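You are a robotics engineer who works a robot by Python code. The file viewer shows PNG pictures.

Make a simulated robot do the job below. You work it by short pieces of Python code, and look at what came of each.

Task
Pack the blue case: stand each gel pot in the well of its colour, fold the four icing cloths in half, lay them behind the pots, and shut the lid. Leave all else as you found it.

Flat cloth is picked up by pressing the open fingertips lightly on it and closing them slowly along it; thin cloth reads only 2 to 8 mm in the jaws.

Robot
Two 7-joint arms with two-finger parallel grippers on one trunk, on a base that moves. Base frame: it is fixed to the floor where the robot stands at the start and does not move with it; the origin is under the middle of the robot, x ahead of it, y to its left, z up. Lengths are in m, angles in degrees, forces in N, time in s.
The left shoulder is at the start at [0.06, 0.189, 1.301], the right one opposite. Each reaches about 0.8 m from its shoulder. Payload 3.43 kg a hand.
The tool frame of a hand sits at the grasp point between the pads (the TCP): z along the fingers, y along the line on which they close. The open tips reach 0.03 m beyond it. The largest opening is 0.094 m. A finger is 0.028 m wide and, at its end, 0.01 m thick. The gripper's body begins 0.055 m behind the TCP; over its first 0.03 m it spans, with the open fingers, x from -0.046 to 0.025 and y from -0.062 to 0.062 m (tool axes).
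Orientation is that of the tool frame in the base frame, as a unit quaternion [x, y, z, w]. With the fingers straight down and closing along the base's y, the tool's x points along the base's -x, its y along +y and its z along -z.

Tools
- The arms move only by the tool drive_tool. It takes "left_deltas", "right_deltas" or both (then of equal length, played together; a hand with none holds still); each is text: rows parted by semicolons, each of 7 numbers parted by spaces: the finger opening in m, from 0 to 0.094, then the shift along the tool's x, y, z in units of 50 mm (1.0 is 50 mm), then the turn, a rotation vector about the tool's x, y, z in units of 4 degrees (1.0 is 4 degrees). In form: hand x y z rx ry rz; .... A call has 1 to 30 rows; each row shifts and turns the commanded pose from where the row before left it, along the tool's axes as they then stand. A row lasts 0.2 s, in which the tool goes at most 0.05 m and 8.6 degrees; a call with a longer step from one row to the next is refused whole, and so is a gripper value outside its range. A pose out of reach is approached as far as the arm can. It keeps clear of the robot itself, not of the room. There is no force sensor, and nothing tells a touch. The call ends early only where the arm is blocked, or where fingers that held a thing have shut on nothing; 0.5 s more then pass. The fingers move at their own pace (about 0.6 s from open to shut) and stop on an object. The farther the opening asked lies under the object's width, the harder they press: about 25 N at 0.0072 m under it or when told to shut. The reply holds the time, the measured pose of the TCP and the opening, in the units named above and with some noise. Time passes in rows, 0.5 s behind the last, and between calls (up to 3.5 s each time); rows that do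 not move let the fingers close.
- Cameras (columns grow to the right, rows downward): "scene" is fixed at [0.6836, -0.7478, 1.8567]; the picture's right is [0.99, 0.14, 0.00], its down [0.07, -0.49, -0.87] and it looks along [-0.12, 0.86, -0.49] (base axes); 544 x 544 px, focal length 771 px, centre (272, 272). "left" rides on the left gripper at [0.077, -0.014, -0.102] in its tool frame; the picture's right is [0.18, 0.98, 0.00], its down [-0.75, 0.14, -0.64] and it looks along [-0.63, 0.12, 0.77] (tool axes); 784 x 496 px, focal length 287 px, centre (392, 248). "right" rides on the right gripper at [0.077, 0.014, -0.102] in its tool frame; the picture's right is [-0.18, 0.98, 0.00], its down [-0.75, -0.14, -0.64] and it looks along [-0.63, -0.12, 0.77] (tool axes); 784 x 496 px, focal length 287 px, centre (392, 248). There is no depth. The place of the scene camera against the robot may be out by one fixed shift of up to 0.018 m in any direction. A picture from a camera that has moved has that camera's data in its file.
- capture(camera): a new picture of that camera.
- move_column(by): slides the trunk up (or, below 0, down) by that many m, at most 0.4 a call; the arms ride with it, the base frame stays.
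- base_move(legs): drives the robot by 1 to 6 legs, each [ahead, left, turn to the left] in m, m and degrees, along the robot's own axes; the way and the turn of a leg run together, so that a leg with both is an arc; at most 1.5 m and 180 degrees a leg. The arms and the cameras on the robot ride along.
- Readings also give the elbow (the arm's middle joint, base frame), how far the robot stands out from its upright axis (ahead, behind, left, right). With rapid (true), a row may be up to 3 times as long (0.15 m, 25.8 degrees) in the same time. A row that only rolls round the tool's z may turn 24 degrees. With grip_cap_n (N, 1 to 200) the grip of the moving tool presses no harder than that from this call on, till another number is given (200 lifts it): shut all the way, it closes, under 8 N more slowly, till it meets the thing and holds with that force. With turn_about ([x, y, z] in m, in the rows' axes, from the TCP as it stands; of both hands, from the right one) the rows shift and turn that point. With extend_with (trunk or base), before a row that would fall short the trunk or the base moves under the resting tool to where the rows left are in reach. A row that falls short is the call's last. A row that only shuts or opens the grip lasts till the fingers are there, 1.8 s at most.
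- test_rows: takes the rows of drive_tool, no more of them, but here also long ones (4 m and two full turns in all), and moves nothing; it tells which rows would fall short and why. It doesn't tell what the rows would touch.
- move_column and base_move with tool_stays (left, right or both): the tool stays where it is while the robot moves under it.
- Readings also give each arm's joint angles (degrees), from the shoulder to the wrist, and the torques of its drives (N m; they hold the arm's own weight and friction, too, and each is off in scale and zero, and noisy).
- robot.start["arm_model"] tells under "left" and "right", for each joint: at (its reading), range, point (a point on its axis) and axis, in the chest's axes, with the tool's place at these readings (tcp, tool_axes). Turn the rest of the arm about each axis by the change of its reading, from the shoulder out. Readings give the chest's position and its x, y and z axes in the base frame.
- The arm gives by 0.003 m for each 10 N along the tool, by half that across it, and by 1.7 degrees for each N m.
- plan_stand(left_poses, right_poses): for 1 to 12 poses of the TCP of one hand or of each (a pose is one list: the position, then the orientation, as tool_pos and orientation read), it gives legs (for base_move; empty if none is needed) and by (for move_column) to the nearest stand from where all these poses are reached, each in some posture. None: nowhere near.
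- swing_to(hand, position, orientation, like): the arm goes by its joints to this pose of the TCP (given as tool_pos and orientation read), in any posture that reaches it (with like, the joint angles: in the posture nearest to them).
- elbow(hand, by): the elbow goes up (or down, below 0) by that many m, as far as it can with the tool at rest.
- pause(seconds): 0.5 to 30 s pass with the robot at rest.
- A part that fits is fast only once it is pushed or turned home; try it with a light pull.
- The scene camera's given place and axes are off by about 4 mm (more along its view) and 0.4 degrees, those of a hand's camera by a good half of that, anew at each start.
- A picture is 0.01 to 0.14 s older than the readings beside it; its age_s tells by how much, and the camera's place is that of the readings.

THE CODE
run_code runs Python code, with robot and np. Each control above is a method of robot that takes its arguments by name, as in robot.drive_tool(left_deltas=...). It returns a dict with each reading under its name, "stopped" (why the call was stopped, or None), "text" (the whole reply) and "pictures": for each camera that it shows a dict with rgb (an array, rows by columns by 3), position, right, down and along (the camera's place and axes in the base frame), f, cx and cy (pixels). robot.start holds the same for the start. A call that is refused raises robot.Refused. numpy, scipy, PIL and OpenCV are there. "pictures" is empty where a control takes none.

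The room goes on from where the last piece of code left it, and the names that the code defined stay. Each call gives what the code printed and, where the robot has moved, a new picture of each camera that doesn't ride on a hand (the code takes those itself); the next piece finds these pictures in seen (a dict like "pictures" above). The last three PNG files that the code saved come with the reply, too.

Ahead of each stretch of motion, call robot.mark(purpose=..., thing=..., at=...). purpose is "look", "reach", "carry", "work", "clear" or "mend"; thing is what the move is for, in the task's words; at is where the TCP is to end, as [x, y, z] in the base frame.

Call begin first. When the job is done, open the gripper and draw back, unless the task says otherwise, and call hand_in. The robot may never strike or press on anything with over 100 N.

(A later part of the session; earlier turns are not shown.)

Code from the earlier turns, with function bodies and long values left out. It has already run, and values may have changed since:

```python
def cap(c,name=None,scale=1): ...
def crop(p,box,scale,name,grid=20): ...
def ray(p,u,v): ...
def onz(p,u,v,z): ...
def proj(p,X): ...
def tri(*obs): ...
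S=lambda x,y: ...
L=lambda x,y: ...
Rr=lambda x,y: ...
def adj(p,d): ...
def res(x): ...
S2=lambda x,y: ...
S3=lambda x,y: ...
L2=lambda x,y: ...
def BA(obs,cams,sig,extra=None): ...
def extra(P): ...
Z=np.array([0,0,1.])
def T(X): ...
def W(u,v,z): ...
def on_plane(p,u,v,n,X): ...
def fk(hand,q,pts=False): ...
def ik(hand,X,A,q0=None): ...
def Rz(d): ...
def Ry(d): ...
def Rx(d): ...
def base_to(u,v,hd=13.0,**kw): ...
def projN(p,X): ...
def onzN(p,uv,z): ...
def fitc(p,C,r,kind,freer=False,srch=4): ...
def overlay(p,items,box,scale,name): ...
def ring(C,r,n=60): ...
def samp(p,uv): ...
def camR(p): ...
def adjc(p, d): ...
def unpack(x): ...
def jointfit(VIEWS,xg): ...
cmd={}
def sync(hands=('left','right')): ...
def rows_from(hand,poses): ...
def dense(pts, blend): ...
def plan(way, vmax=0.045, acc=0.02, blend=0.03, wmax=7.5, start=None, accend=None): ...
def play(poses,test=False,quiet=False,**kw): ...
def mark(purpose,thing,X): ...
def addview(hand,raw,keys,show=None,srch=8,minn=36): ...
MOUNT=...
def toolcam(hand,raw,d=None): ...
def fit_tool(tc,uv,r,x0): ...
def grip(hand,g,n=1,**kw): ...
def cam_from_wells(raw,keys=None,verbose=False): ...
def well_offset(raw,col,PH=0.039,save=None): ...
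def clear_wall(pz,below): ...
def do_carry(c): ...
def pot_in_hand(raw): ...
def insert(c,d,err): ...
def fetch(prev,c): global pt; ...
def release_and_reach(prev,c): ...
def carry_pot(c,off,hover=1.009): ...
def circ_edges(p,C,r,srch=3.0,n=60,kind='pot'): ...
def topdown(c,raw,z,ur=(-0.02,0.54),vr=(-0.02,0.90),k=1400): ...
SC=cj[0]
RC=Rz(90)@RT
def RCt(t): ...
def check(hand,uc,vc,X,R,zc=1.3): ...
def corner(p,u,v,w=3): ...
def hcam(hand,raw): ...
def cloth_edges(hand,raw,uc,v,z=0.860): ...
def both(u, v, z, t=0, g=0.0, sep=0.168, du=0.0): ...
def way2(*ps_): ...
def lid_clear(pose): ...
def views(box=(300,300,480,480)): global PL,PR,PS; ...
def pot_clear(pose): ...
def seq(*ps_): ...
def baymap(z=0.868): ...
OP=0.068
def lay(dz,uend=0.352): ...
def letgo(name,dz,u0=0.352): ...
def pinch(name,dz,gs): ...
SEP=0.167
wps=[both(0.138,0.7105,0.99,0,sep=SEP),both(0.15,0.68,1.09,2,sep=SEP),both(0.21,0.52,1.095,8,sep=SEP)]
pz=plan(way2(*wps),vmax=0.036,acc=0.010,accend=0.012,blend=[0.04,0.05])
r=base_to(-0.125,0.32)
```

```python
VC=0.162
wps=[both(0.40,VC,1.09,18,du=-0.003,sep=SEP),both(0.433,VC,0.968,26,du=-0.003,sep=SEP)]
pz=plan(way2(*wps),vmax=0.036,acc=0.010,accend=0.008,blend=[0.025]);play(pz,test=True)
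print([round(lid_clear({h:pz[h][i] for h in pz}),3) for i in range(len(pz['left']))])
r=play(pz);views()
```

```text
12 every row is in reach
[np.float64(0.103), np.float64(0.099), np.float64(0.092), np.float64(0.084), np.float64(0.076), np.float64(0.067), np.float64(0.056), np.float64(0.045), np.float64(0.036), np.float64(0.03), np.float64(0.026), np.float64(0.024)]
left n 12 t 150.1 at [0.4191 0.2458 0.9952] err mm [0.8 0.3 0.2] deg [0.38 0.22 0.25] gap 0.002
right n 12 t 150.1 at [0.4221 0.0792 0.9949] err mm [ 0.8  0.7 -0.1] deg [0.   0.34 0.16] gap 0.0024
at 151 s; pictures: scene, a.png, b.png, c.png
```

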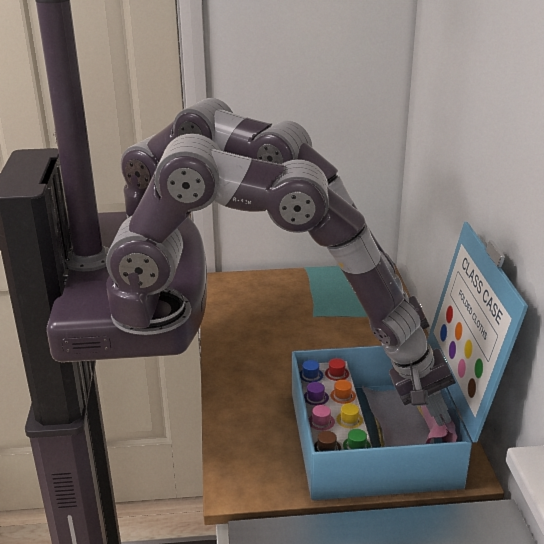

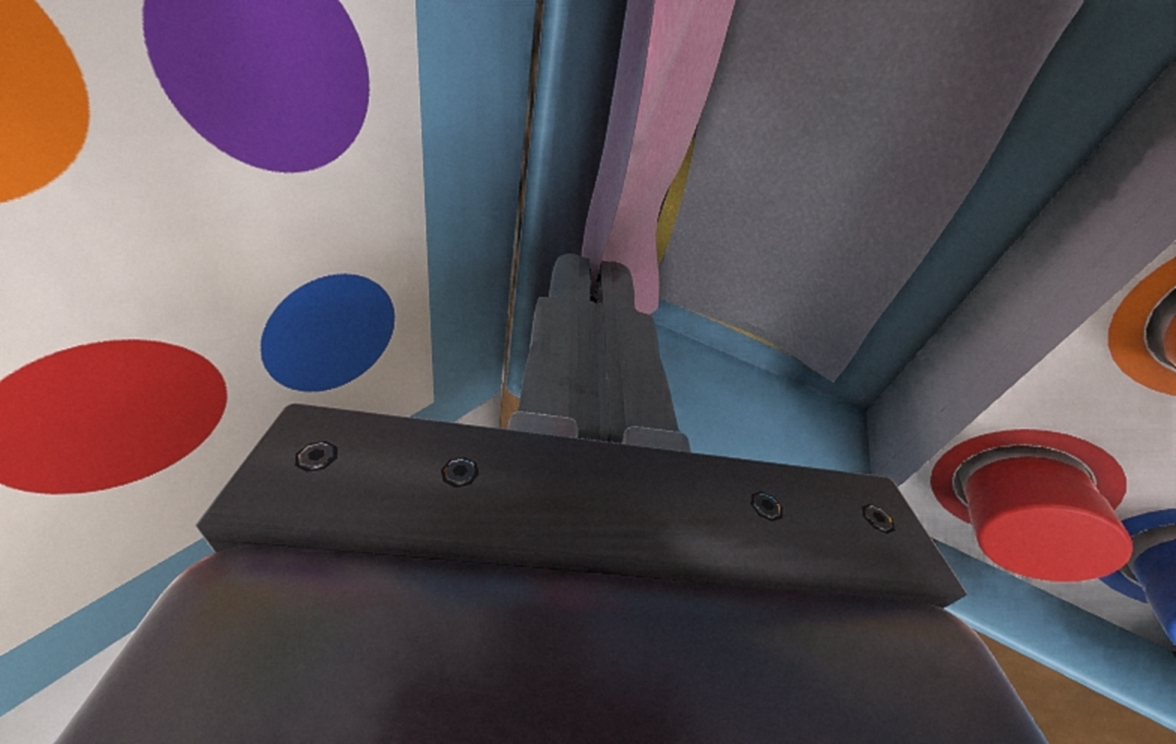

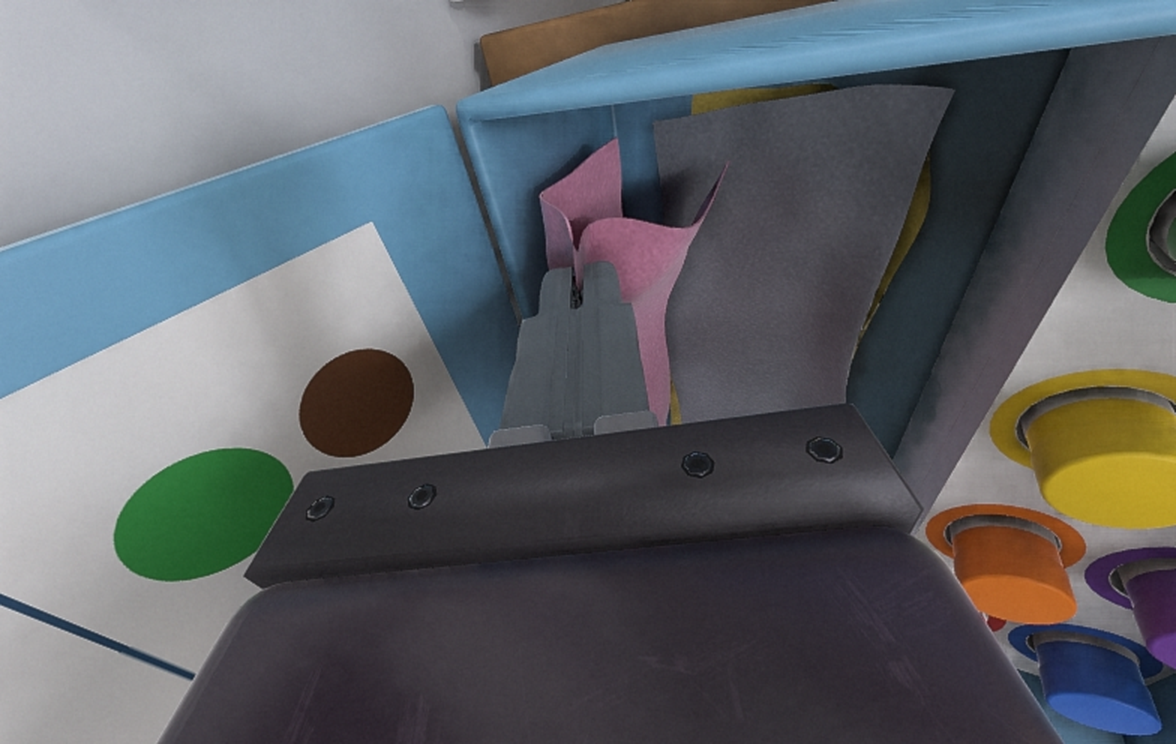

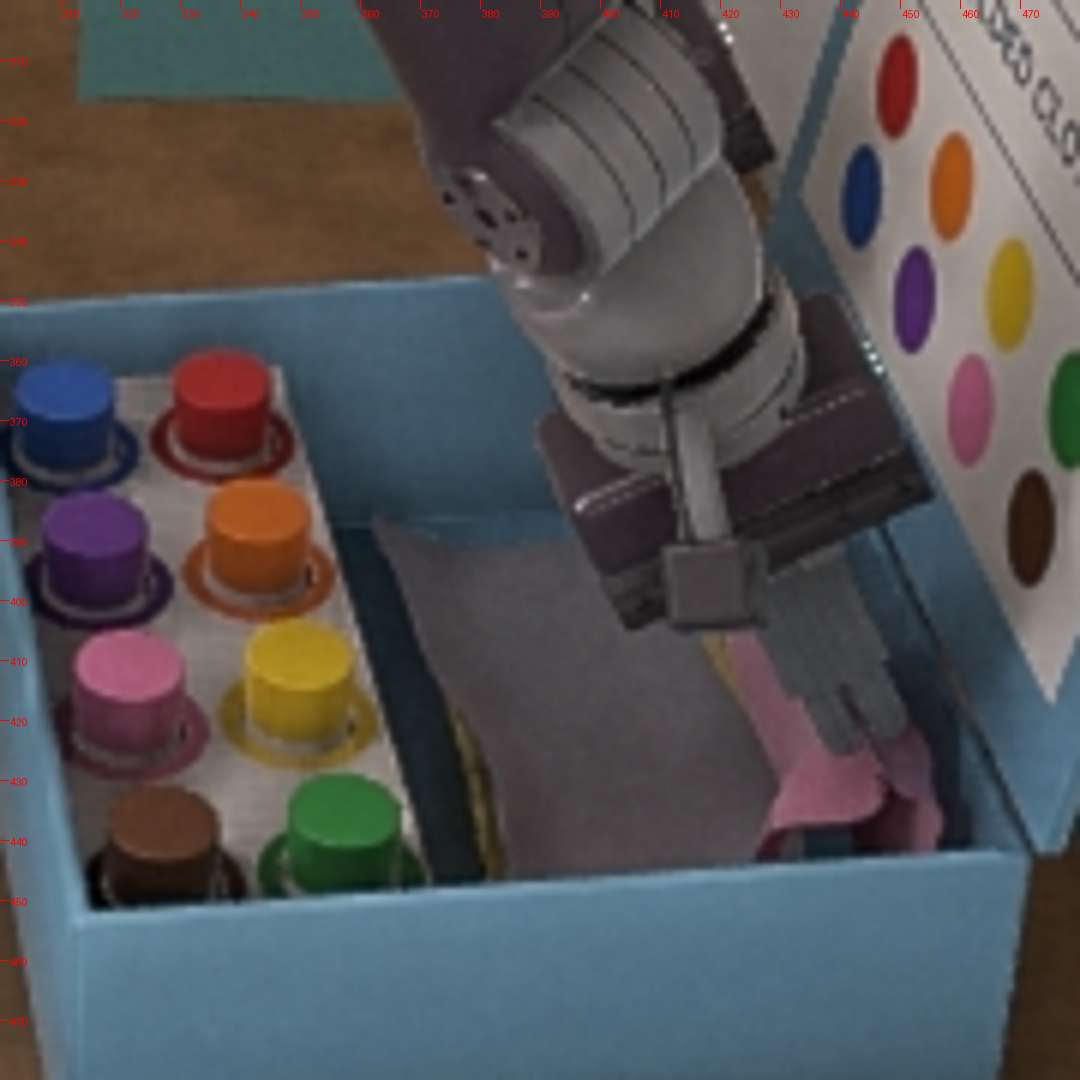

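```python
def both2(ul,ur,v,z,tl_,tr_,g=0.0,sep=0.168):
    a=both(ul,v,z,tl_,g,sep);b=both(ur,v,z,tr_,g,sep);return {'left':a['left'],'right':b['right']}
dz=0.008
wps=[both2(0.436,0.445,VC,0.961,26,33,sep=SEP),both2(0.433,0.442,VC,0.950,24,31,sep=SEP),both2(0.398,0.403,VC,0.924+dz,14,17,sep=SEP),both(0.352,VC,0.889+dz,0,du=-0.003,sep=SEP)]
pz=plan(way2(*wps),vmax=0.014,acc=0.007,accend=0.007,blend=0.006,wmax=4);play(pz,test=True)
print([(round(lid_clear({h:pz[h][i] for h in pz}),3),round(pot_clear({h:pz[h][i] for h in pz}),3)) for i in range(len(pz['left']))])
print(np.array([T(a[0]+a[1][:,2]*.03) for a in pz['right']]))
```

```text
12 every row is in reach
[(np.float64(0.025), np.float64(0.069)), (np.float64(0.024), np.float64(0.064)), (np.float64(0.02), np.float64(0.059)), (np.float64(0.021), np.float64(0.053)), (np.float64(0.025), np.float64(0.048)), (np.float64(0.029), np.float64(0.043)), (np.float64(0.033), np.float64(0.039)), (np.float64(0.036), np.float64(0.033)), (np.float64(0.039), np.float64(0.028)), (np.float64(0.042), np.float64(0.023)), (np.float64(0.044), np.float64(0.02)), (np.float64(0.046), np.float64(0.019))]
[[0.4369 0.0785 0.9664]
 [0.4419 0.0785 0.9628]
 [0.4428 0.0785 0.9535]
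 [0.4345 0.0785 0.9464]
 [0.4236 0.0785 0.9413]
 [0.4126 0.0785 0.9363]
 [0.4014 0.0785 0.9306]
 [0.3902 0.0785 0.9226]
 [0.3787 0.0785 0.9145]
 [0.3673 0.0785 0.9064]
 [0.3575 0.0785 0.8997]
 [0.3535 0.0785 0.897 ]]
at 151 s; pictures: scene
```

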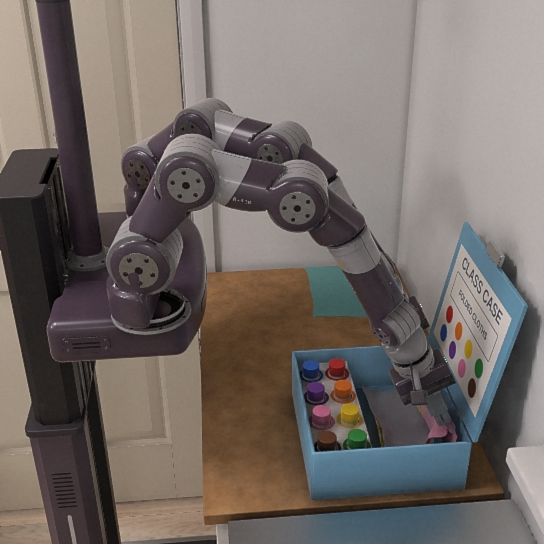

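```python
r=play(pz);views();baymap(0.876)
PL_=cap('left','c.png',scale=1.5)
```

```text
left n 12 t 153.7 at [0.3502 0.2457 0.9269] err mm [-0.3  0.2 -0.1] deg [ 0.3  -0.2  -0.09] gap 0.002
right n 12 t 153.7 at [0.3528 0.0786 0.927 ] err mm [-0.7  0.1  0. ] deg [-0.04 -0.32 -0.02] gap 0.0024
at 154 s; pictures: scene, b.png, d.png, c.png
```

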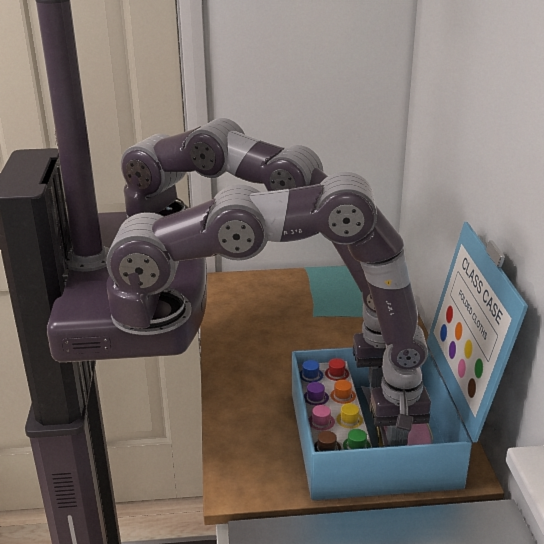

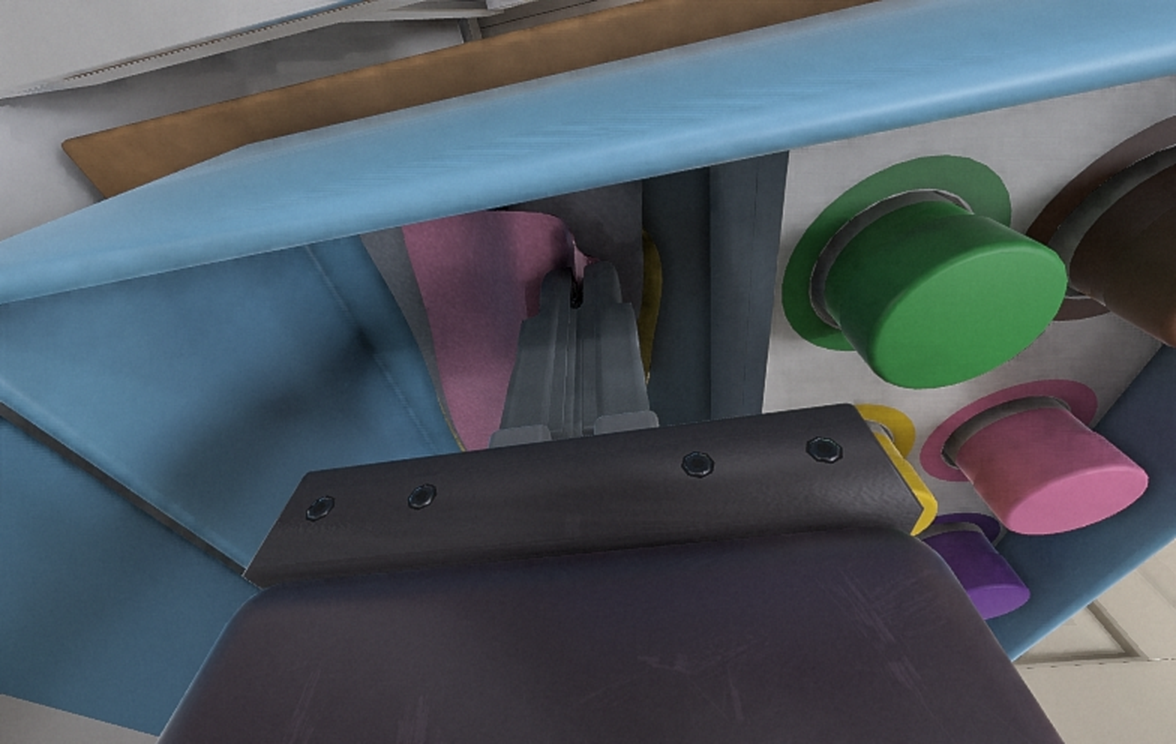

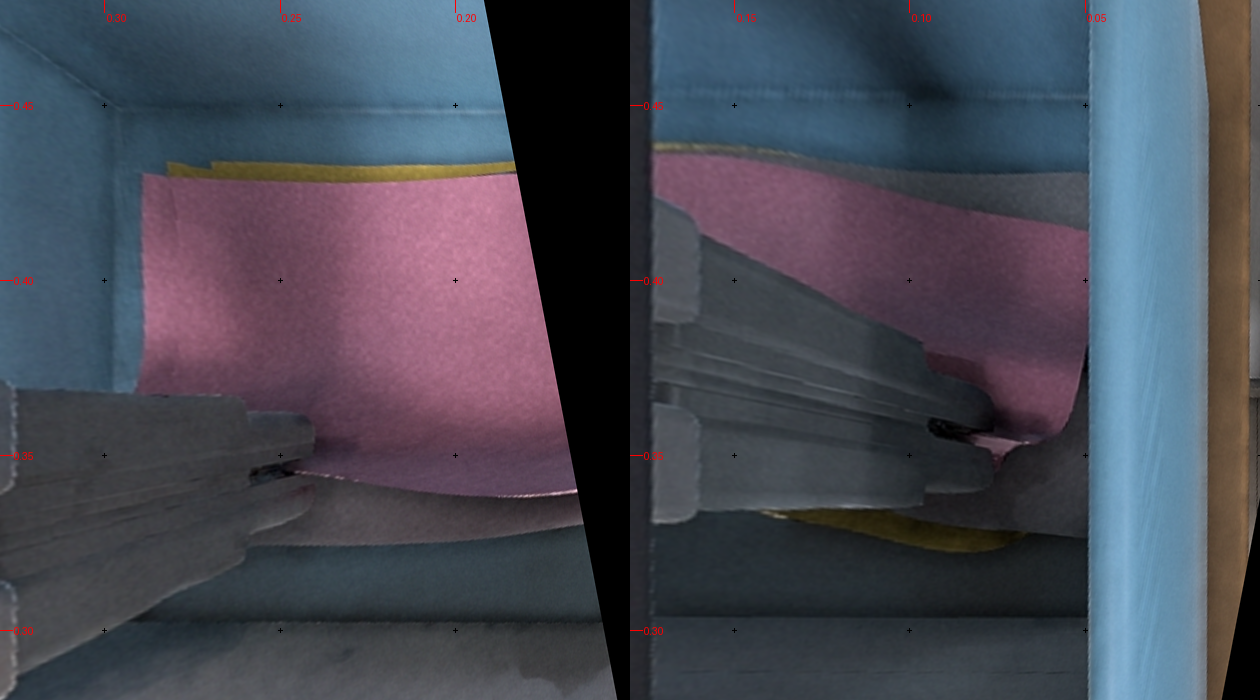

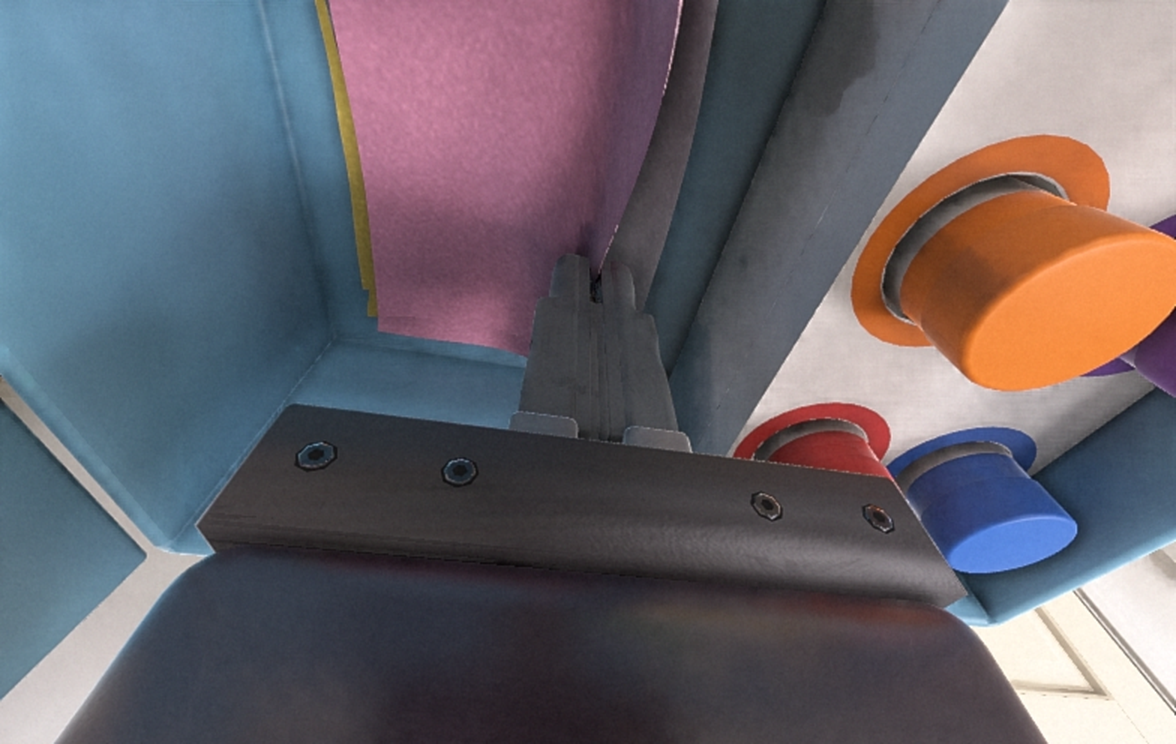

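```python
r=letgo('pink icing cloth',0.008);views();baymap(0.876);crop(PR,(250,55,450,200),6,'c.png',10)
```

```text
left n 8 t 156.4 at [0.3454 0.2465 1.0296] err mm [-0.1  0.5 -0.4] deg [ 0.18  0.14 -0.09] gap 0.068
right n 8 t 156.4 at [0.3481 0.0789 1.0302] err mm [-0.4  0.9  0.2] deg [ 0.09  0.07 -0.09] gap 0.0684
at 156 s; pictures: scene, b.png, d.png, c.png
```

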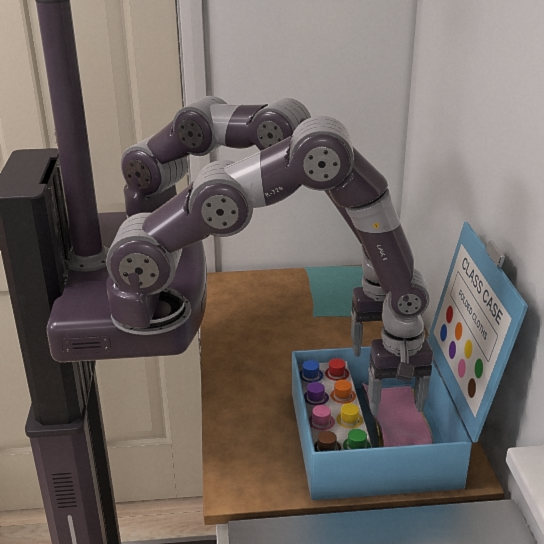

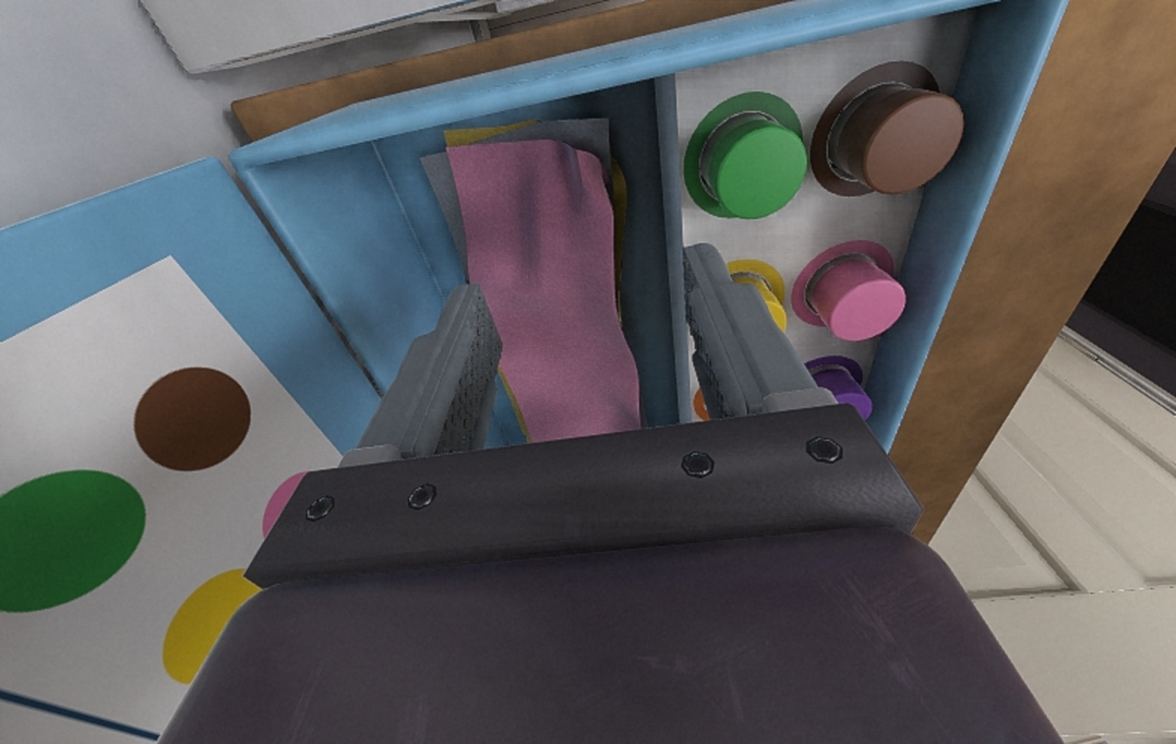

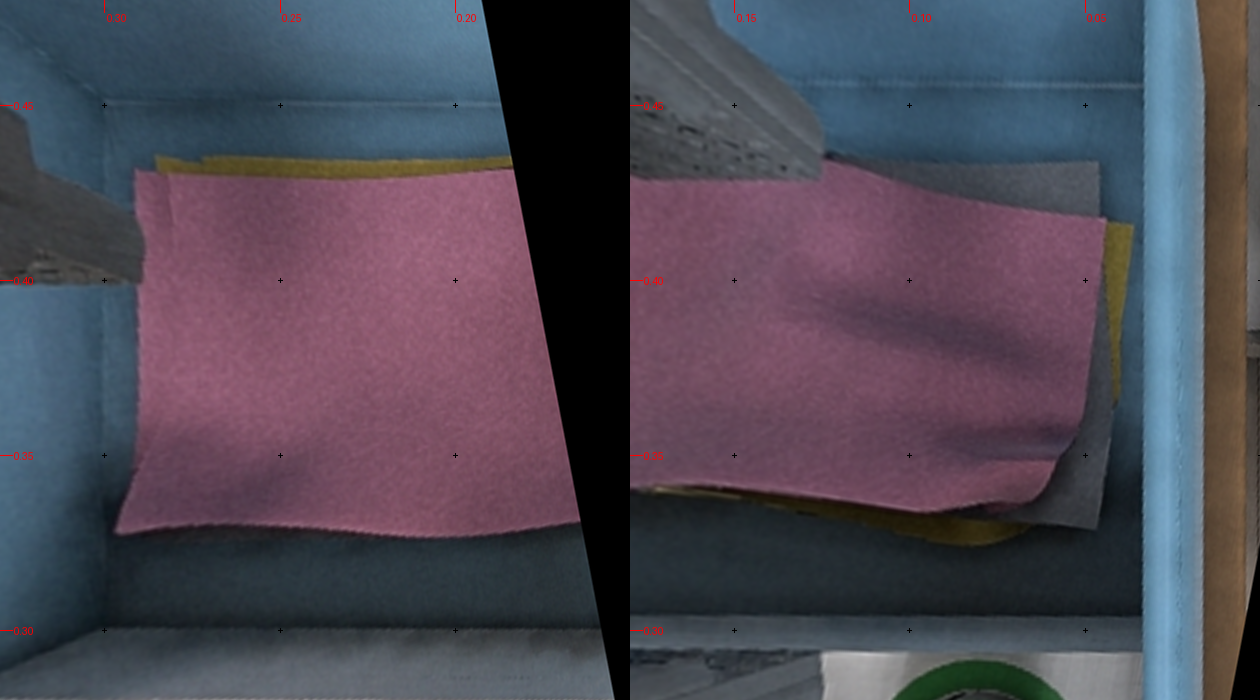

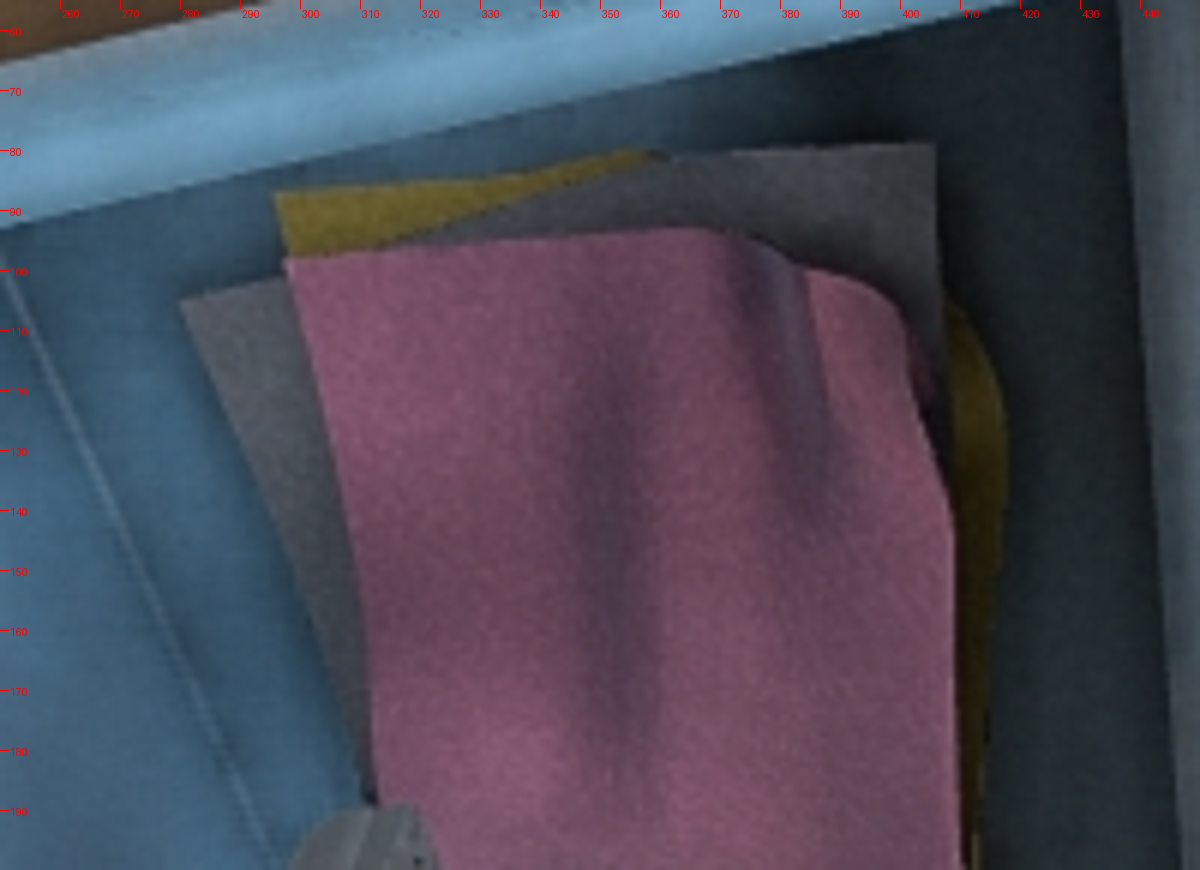

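```python
def mkcam(hand,X,R):
    t,Rm=MOUNT[hand];Rc=R@Rm
    return hcam(hand,dict(position=X+R@t,right=Rc[:,0],down=Rc[:,1],along=Rc[:,2],f=287.2,cx=392.,cy=248.))
ca=mkcam('right',W(0.3393,0.2343,1.1235),RCt(8));tipa=W(0.3393,0.2343,1.1235)+RCt(8)[:,2]*.03
cb=mkcam('right',W(0.4221,0.0792,0.9949),RCt(26));tipb=W(0.4221,0.0792,0.9949)+RCt(26)[:,2]*.03
for n,a,b,c_ in (('back',(578,147),(682,688),(617,139)),('front',(687,166),(527,700),(728,162))):
    X,e=tri((ca,a[0]/1.5,a[1]/1.5),(SC,270+b[0]/6,240+b[1]/6));print(n,T(X)-T(tipa),e,np.linalg.norm(X-tipa))
    o,d_=ray(cb,c_[0]/1.5,c_[1]/1.5);ts=np.linspace(.14,.3,500);ds=np.linalg.norm(o+ts[:,None]*d_-tipb,axis=1);i=np.abs(ds-np.linalg.norm(X-tipa)).argmin();print('  prelay',T(o+ts[i]*d_))
crop(PS,(360,370,450,455),12,'a.png',10)
```

```text
back [ 0.0049 -0.0351 -0.0659] [array([ 1.9, -0.1]), array([ 0.6, -0.1])] 0.07481903185591451
  prelay [0.4451 0.0433 0.9031]
front [-0.0394 -0.0163 -0.0809] [array([1.8, 0.3]), array([0.6, 0.1])] 0.09147149089423828
  prelay [0.4051 0.0605 0.8836]
at 156 s; pictures: a.png
```

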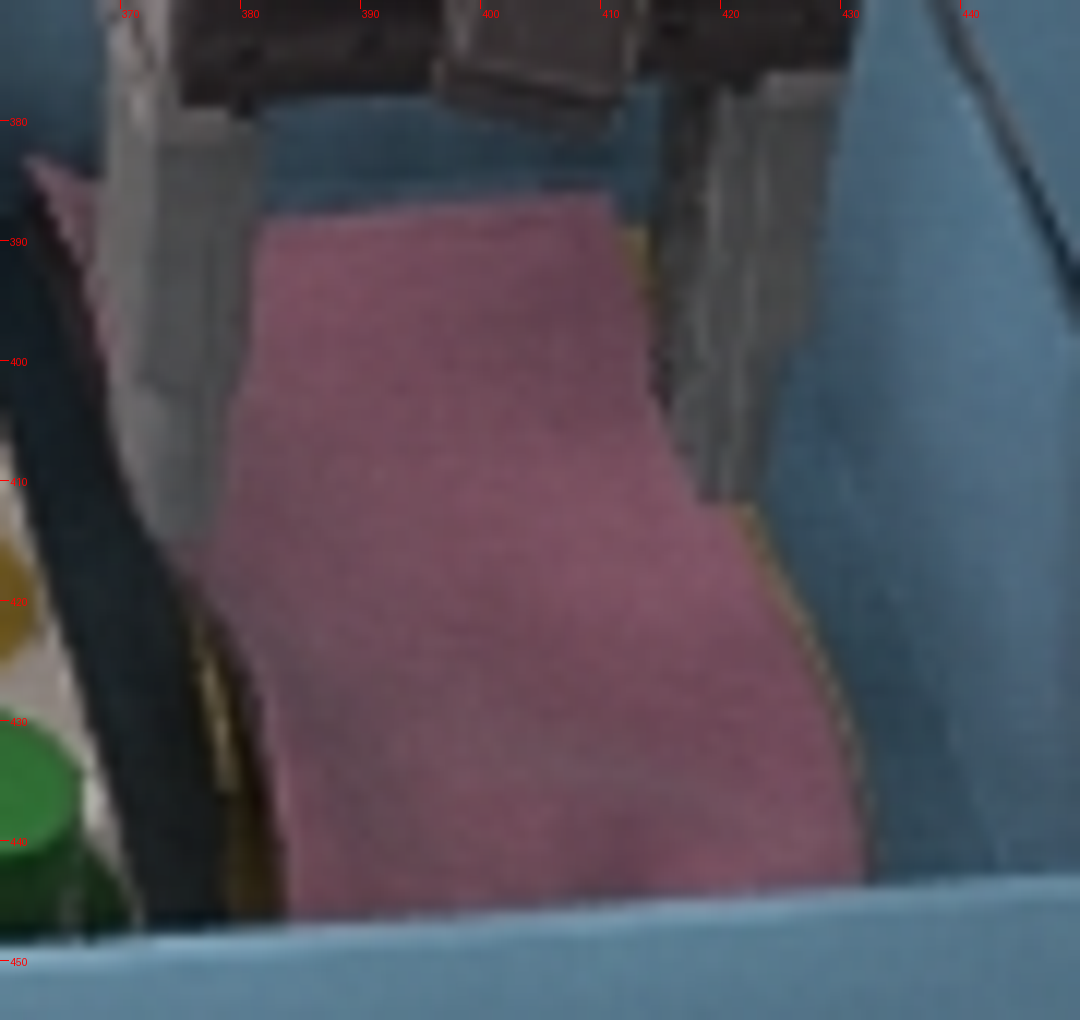

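```python
mark('reach','teal icing cloth',both(0.39,0.712,0.8575)['right'][0])
r=base_to(-0.118,0.522);sync()
wps=[both(0.37,0.55,0.99,0,OP),both(0.39,0.712,0.95,0,OP,du=0.005),both(0.39,0.712,0.8575,0,OP,du=0.005)]
pz=plan(way2(*wps),vmax=0.045,acc=0.02,accend=0.007,blend=[0.06,0.04]);play(pz,test=True)
print({h:T(cmd[h][0]) for h in cmd})
```

```text
base [-0.1206  0.5171] 13.3 None
14 every row is in reach
{'left': array([0.3532, 0.4451, 1.0294]), 'right': array([0.3558, 0.2769, 1.0305])}
at 159 s; pictures: scene
```

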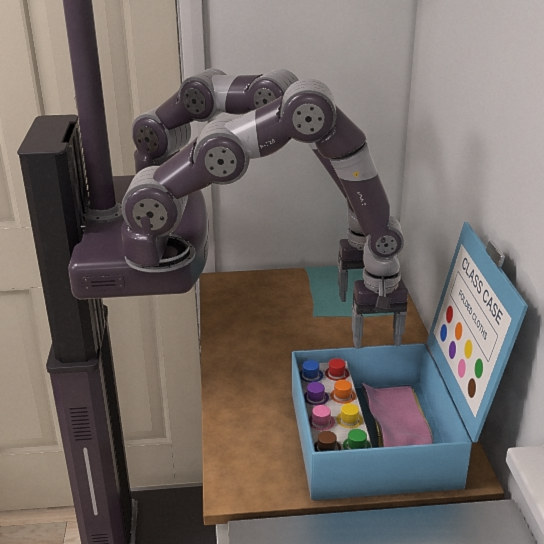

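```python
w=both(0.39,0.712,0.857,0,OP,du=0.005);w['left']=(w['left'][0]-Z*0.002,RC,OP)
wps=[both(0.37,0.55,0.995,0,OP),both(0.39,0.712,0.95,0,OP,du=0.005),w]
pz=plan(way2(*wps),vmax=0.045,acc=0.02,accend=0.007,blend=[0.06,0.04])
r=play(pz);print(T(r['left_elbow']),r['left_joint torques'],r['right_joint torques']);views((270,180,450,360))
for h,p_,vs in (('left',PL,(0.78,0.796,0.81)),('right',PR,(0.61,0.628,0.64))):
    for v in vs:
        e=cloth_edges(h,p_,0.39,v);print(h,v,e,e.mean(),np.diff(e))
```

```text
left n 14 t 161.6 at [0.3926 0.7975 0.8877] err mm [0.1 1.5 2.7] deg [ 0.02  0.16 -0.09] gap 0.068
right n 14 t 161.6 at [0.3872 0.6293 0.8895] err mm [-0.3  1.3  2.5] deg [0.09 0.07 0.07] gap 0.068
[0.2405 0.7664 1.319 ] [0.69, -12.84, -6.34, -2.25, -0.02, -0.09, 0.03] [0.5, -16.31, -8.25, -3.22, 0.04, 0.24, -0.09]
left 0.78 [0.289  0.5006] 0.39480000000000015 [0.2116]
left 0.796 [0.2894 0.5004] 0.39490000000000014 [0.211]
left 0.81 [0.2884 0.5002] 0.3943000000000001 [0.2118]
right 0.61 [0.2744 0.4914] 0.3828999999999998 [0.217]
right 0.628 [0.277 0.492] 0.38449999999999984 [0.215]
right 0.64 [0.2792 0.4934] 0.3862999999999999 [0.2142]
at 162 s; pictures: scene, a.png, b.png, c.png
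```

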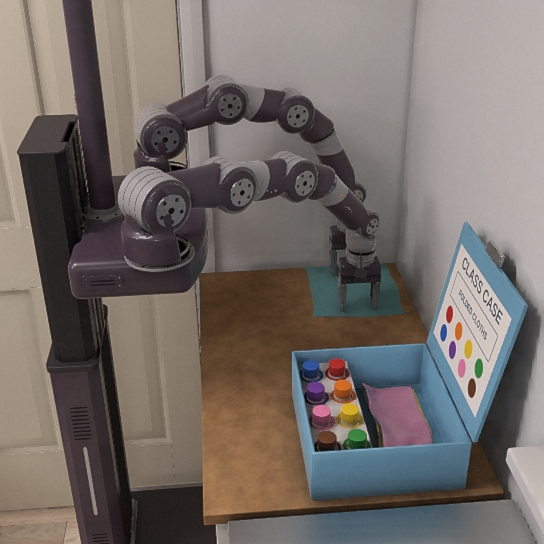

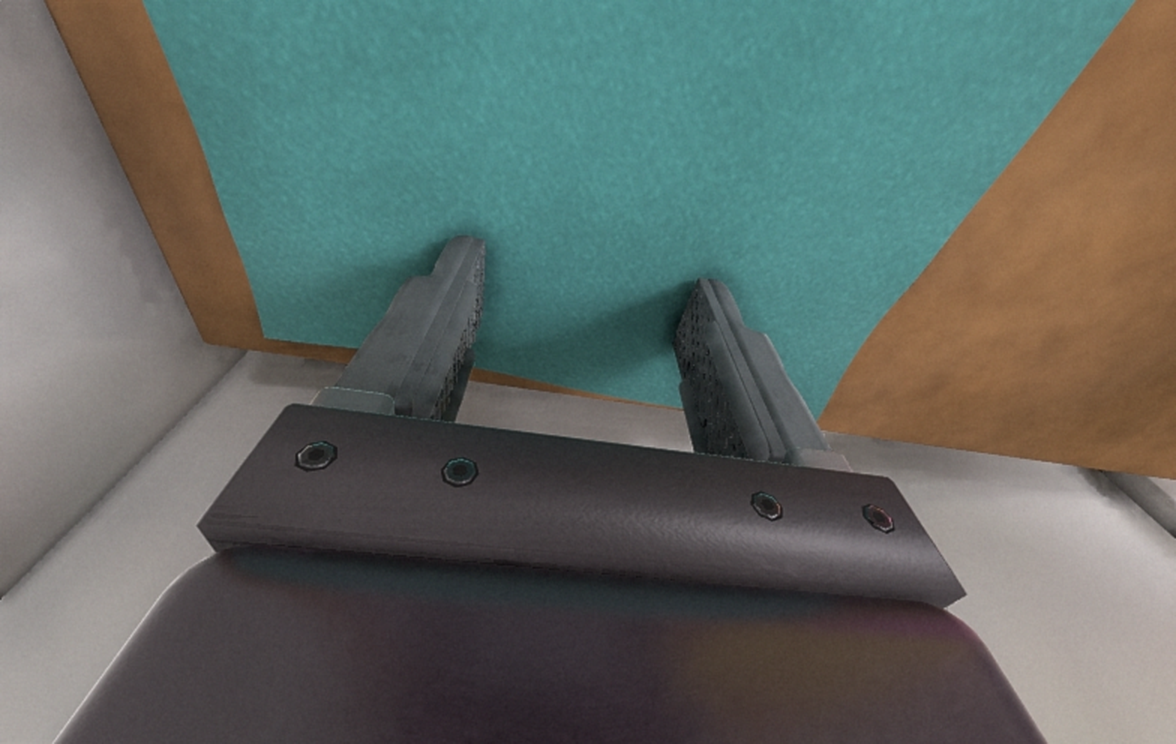

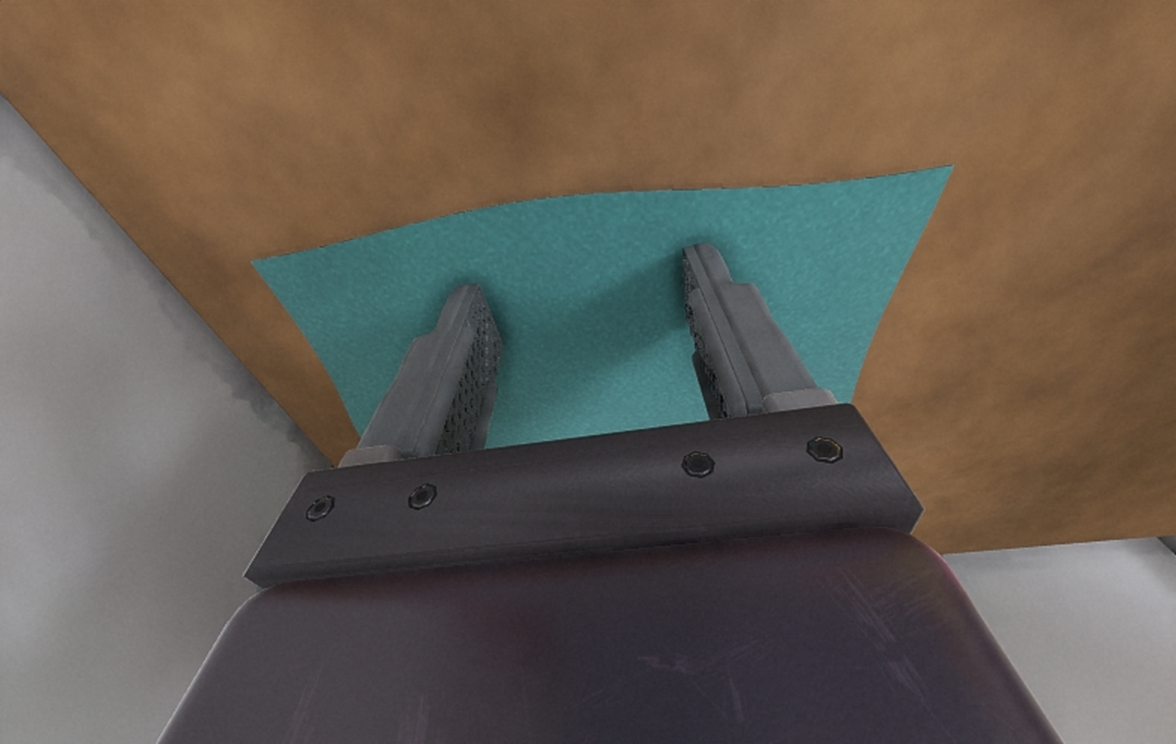

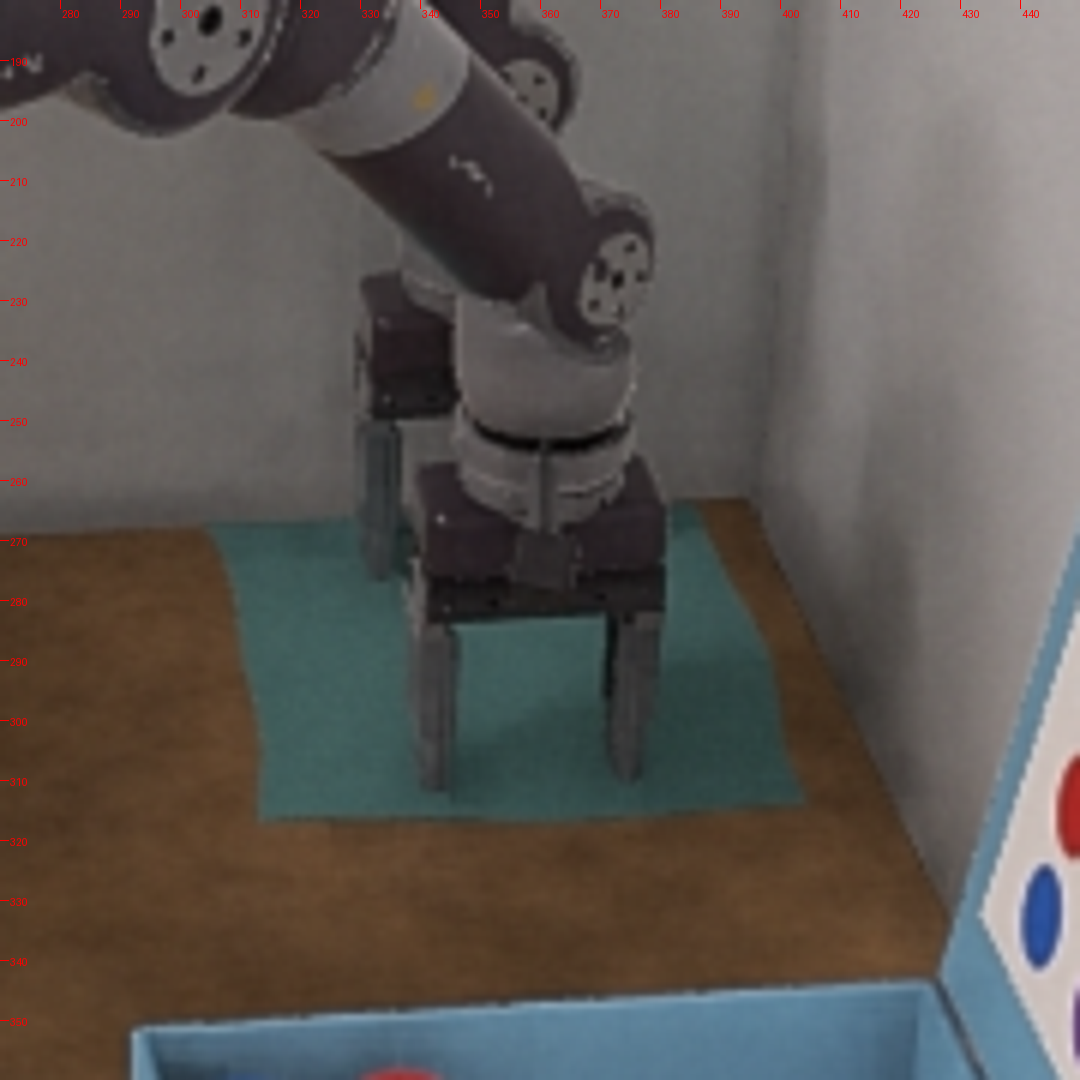

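```python
r=pinch('teal icing cloth',{'left':0.0002,'right':0.0003},list(np.linspace(OP,0.012,10)[1:])+[0.0]);views((270,180,450,360))
```

```text
STOPPED stopped in row 3 (right hand): the held thing left the tool; the commanded pose is now the measured one
time_s: 163.6
left_tool_pos: [0.6356, 1.0334, 0.8878]
left_orientation: [0.782, -0.624, 0.0, 0.002]
left_finger_gap: 0.0476
left_joint angles: [11.1, 68.2, 24.3, 60.5, 0.2, 27.1, 78.4]
left_joint torques: [0.75, -16.12, -8.16, -3.04, 0.05, 0.0, 0.02]
left_elbow: [0.494, 0.9692, 1.32]
right_tool_pos: [0.6684, 0.8691, 0.8896]
right_orientation: [0.783, -0.622, 0.0, 0.001]
right_finger_gap: 0.0492
right_joint angles: [-33.8, 94.8, -7.8, 47.9, 0.1, 45.0, -56.2]
right_joint torques: [-0.22, -18.48, -8.9, -3.98, 0.02, -0.07, 0.03]
right_elbow: [0.5201, 0.7091, 1.2632]
left joints allow a turn about the tool's z of: [250.0, -90.0]
right joints allow a turn about the tool's z of: [230.0, -110.0]
trunk travel left (down, up): [-0.875, 0.115]
robot x, y, heading: [0.1983, 0.6446, 13.3]
stands out: [0.56, 0.26, 0.32, 0.28]
chest position: [0.2033, 0.6488, 1.3021]
chest axes: [[0.9736, 0.2283, -0.0022], [-0.2283, 0.9736, -0.0011], [0.0019, 0.0016, 1.0]]
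stopped in row 3 (right hand): the held thing left the tool; the commanded pose is now the measured one
Traceback (most recent call last):
  File "code72", line 2, in <module>
    r=pinch('teal icing cloth',{'left':0.0002,'right':0.0003},list(np.linspace(OP,0.012,10)[1:])+[0.0]);views((270,180,450,360))
  File "code63", line 6, in pinch
    return play(ps_)
  File "code14", line 59, in play
    print('STOPPED',r['stopped']);print(r['text']);sync(list(poses));raise RuntimeError('stopped')
                                                                     ^^^^^^^^^^^^^^^^^^^^^^^^^^^^^
RuntimeError: stopped
at 164 s; pictures: scene
```

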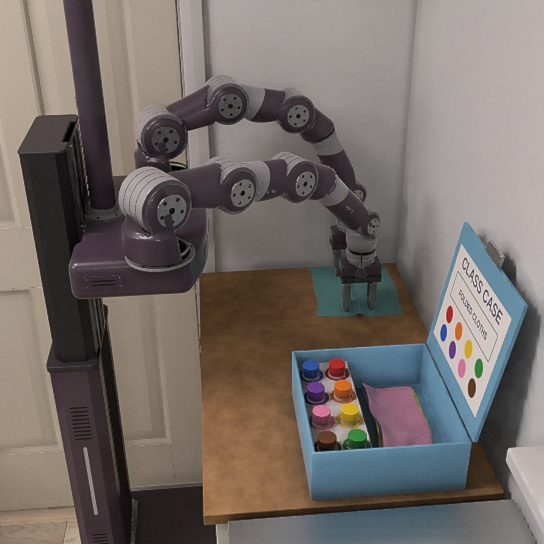

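```python
views((270,180,450,360));print({h:T(cmd[h][0]) for h in cmd})
```

```text
{'left': array([0.3931, 0.7974, 0.8878]), 'right': array([0.3881, 0.63  , 0.8896])}
at 164 s; pictures: a.png, b.png, c.png
```

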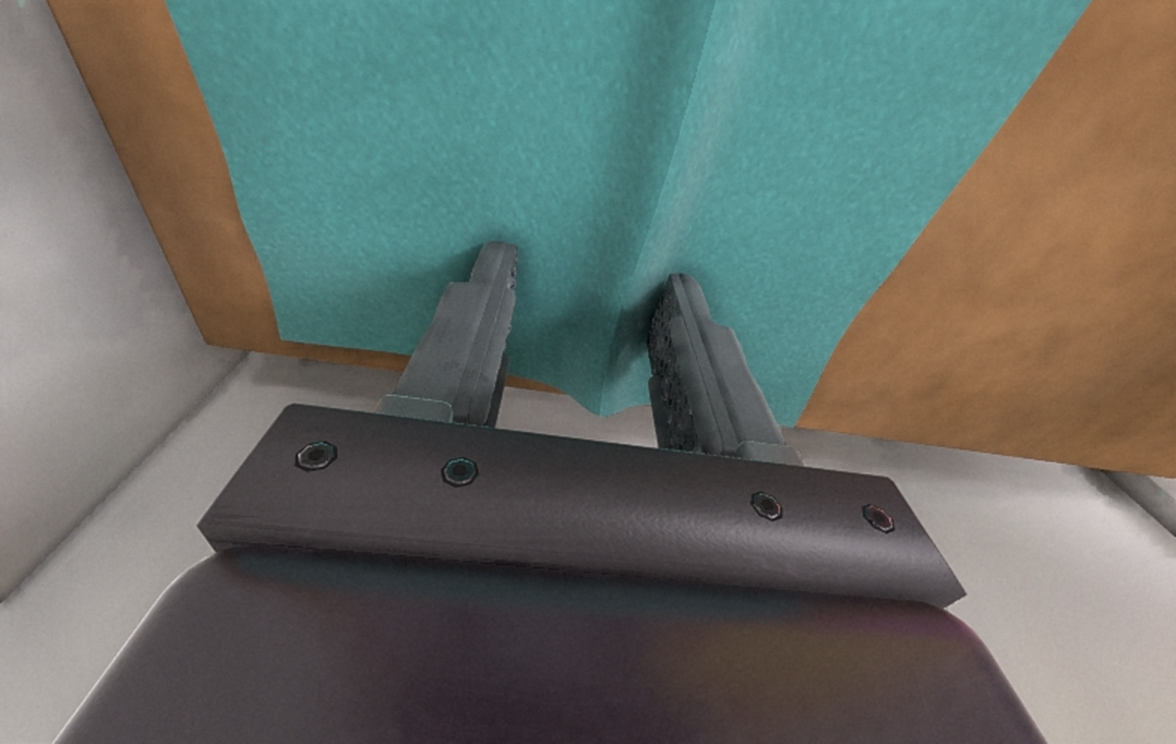

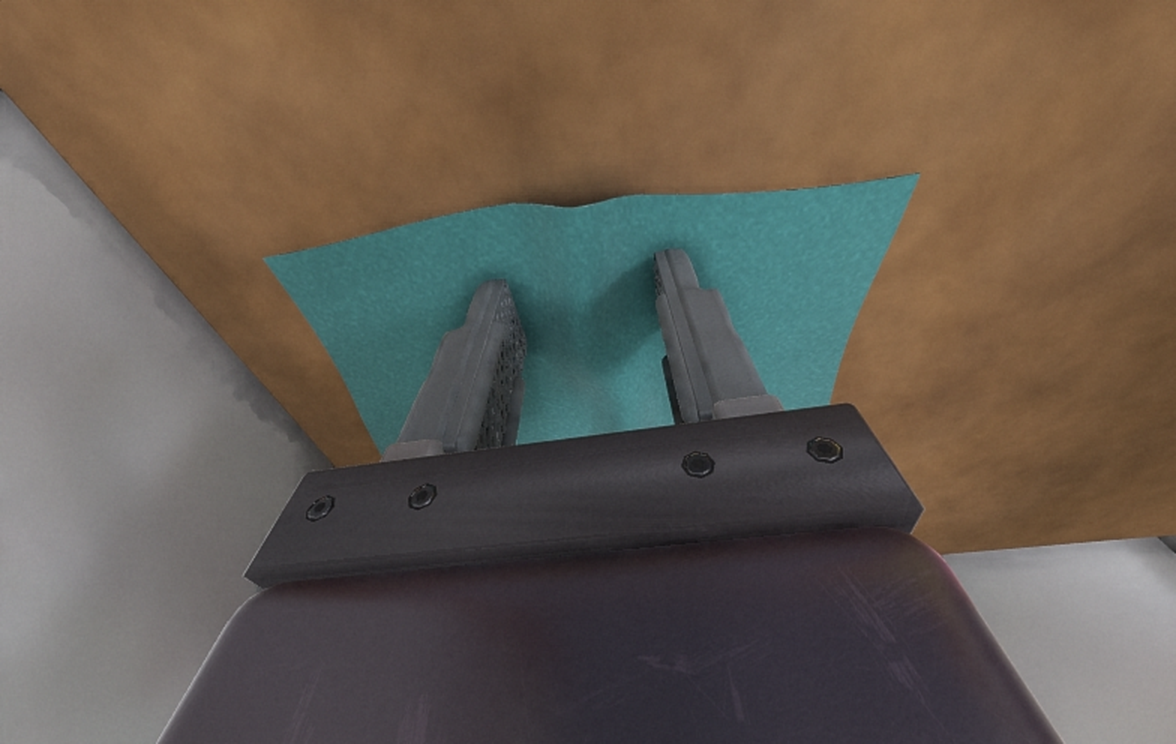

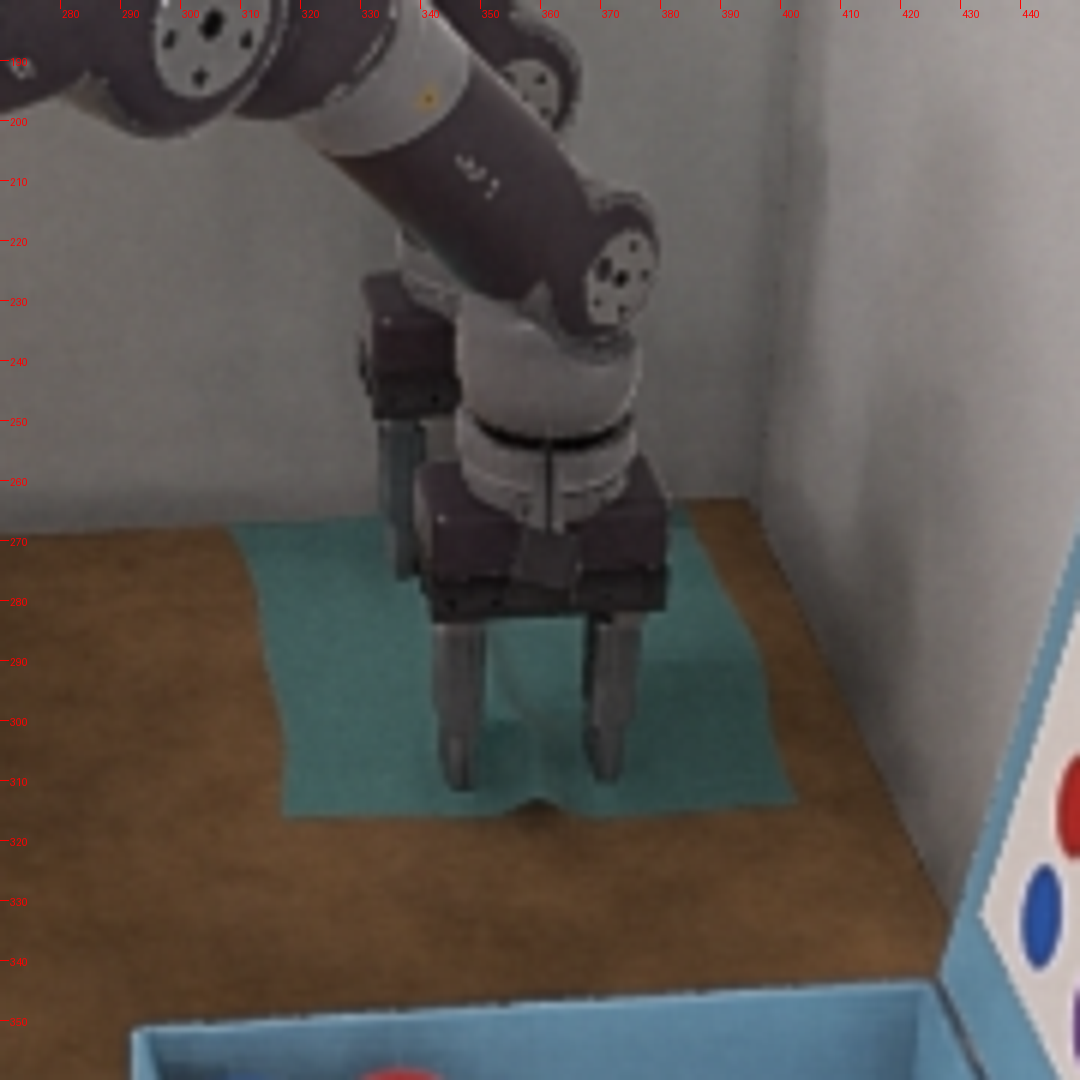

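```python
r=pinch('teal icing cloth',{'left':0.0022,'right':0.0022},[0.042,0.035,0.028,0.02,0.012,0.0]);views((270,180,450,360))
```

```text
left n 6 t 171.0 at [0.3925 0.7974 0.8876] err mm [-0.5  0.   1.4] deg [-0.09 -0.07 -0.09] gap 0.002
right n 6 t 171.0 at [0.3888 0.6308 0.8893] err mm [0.7 0.9 1.3] deg [0.18 0.14 0.07] gap 0.0024
at 171 s; pictures: scene, a.png, b.png, c.png
```

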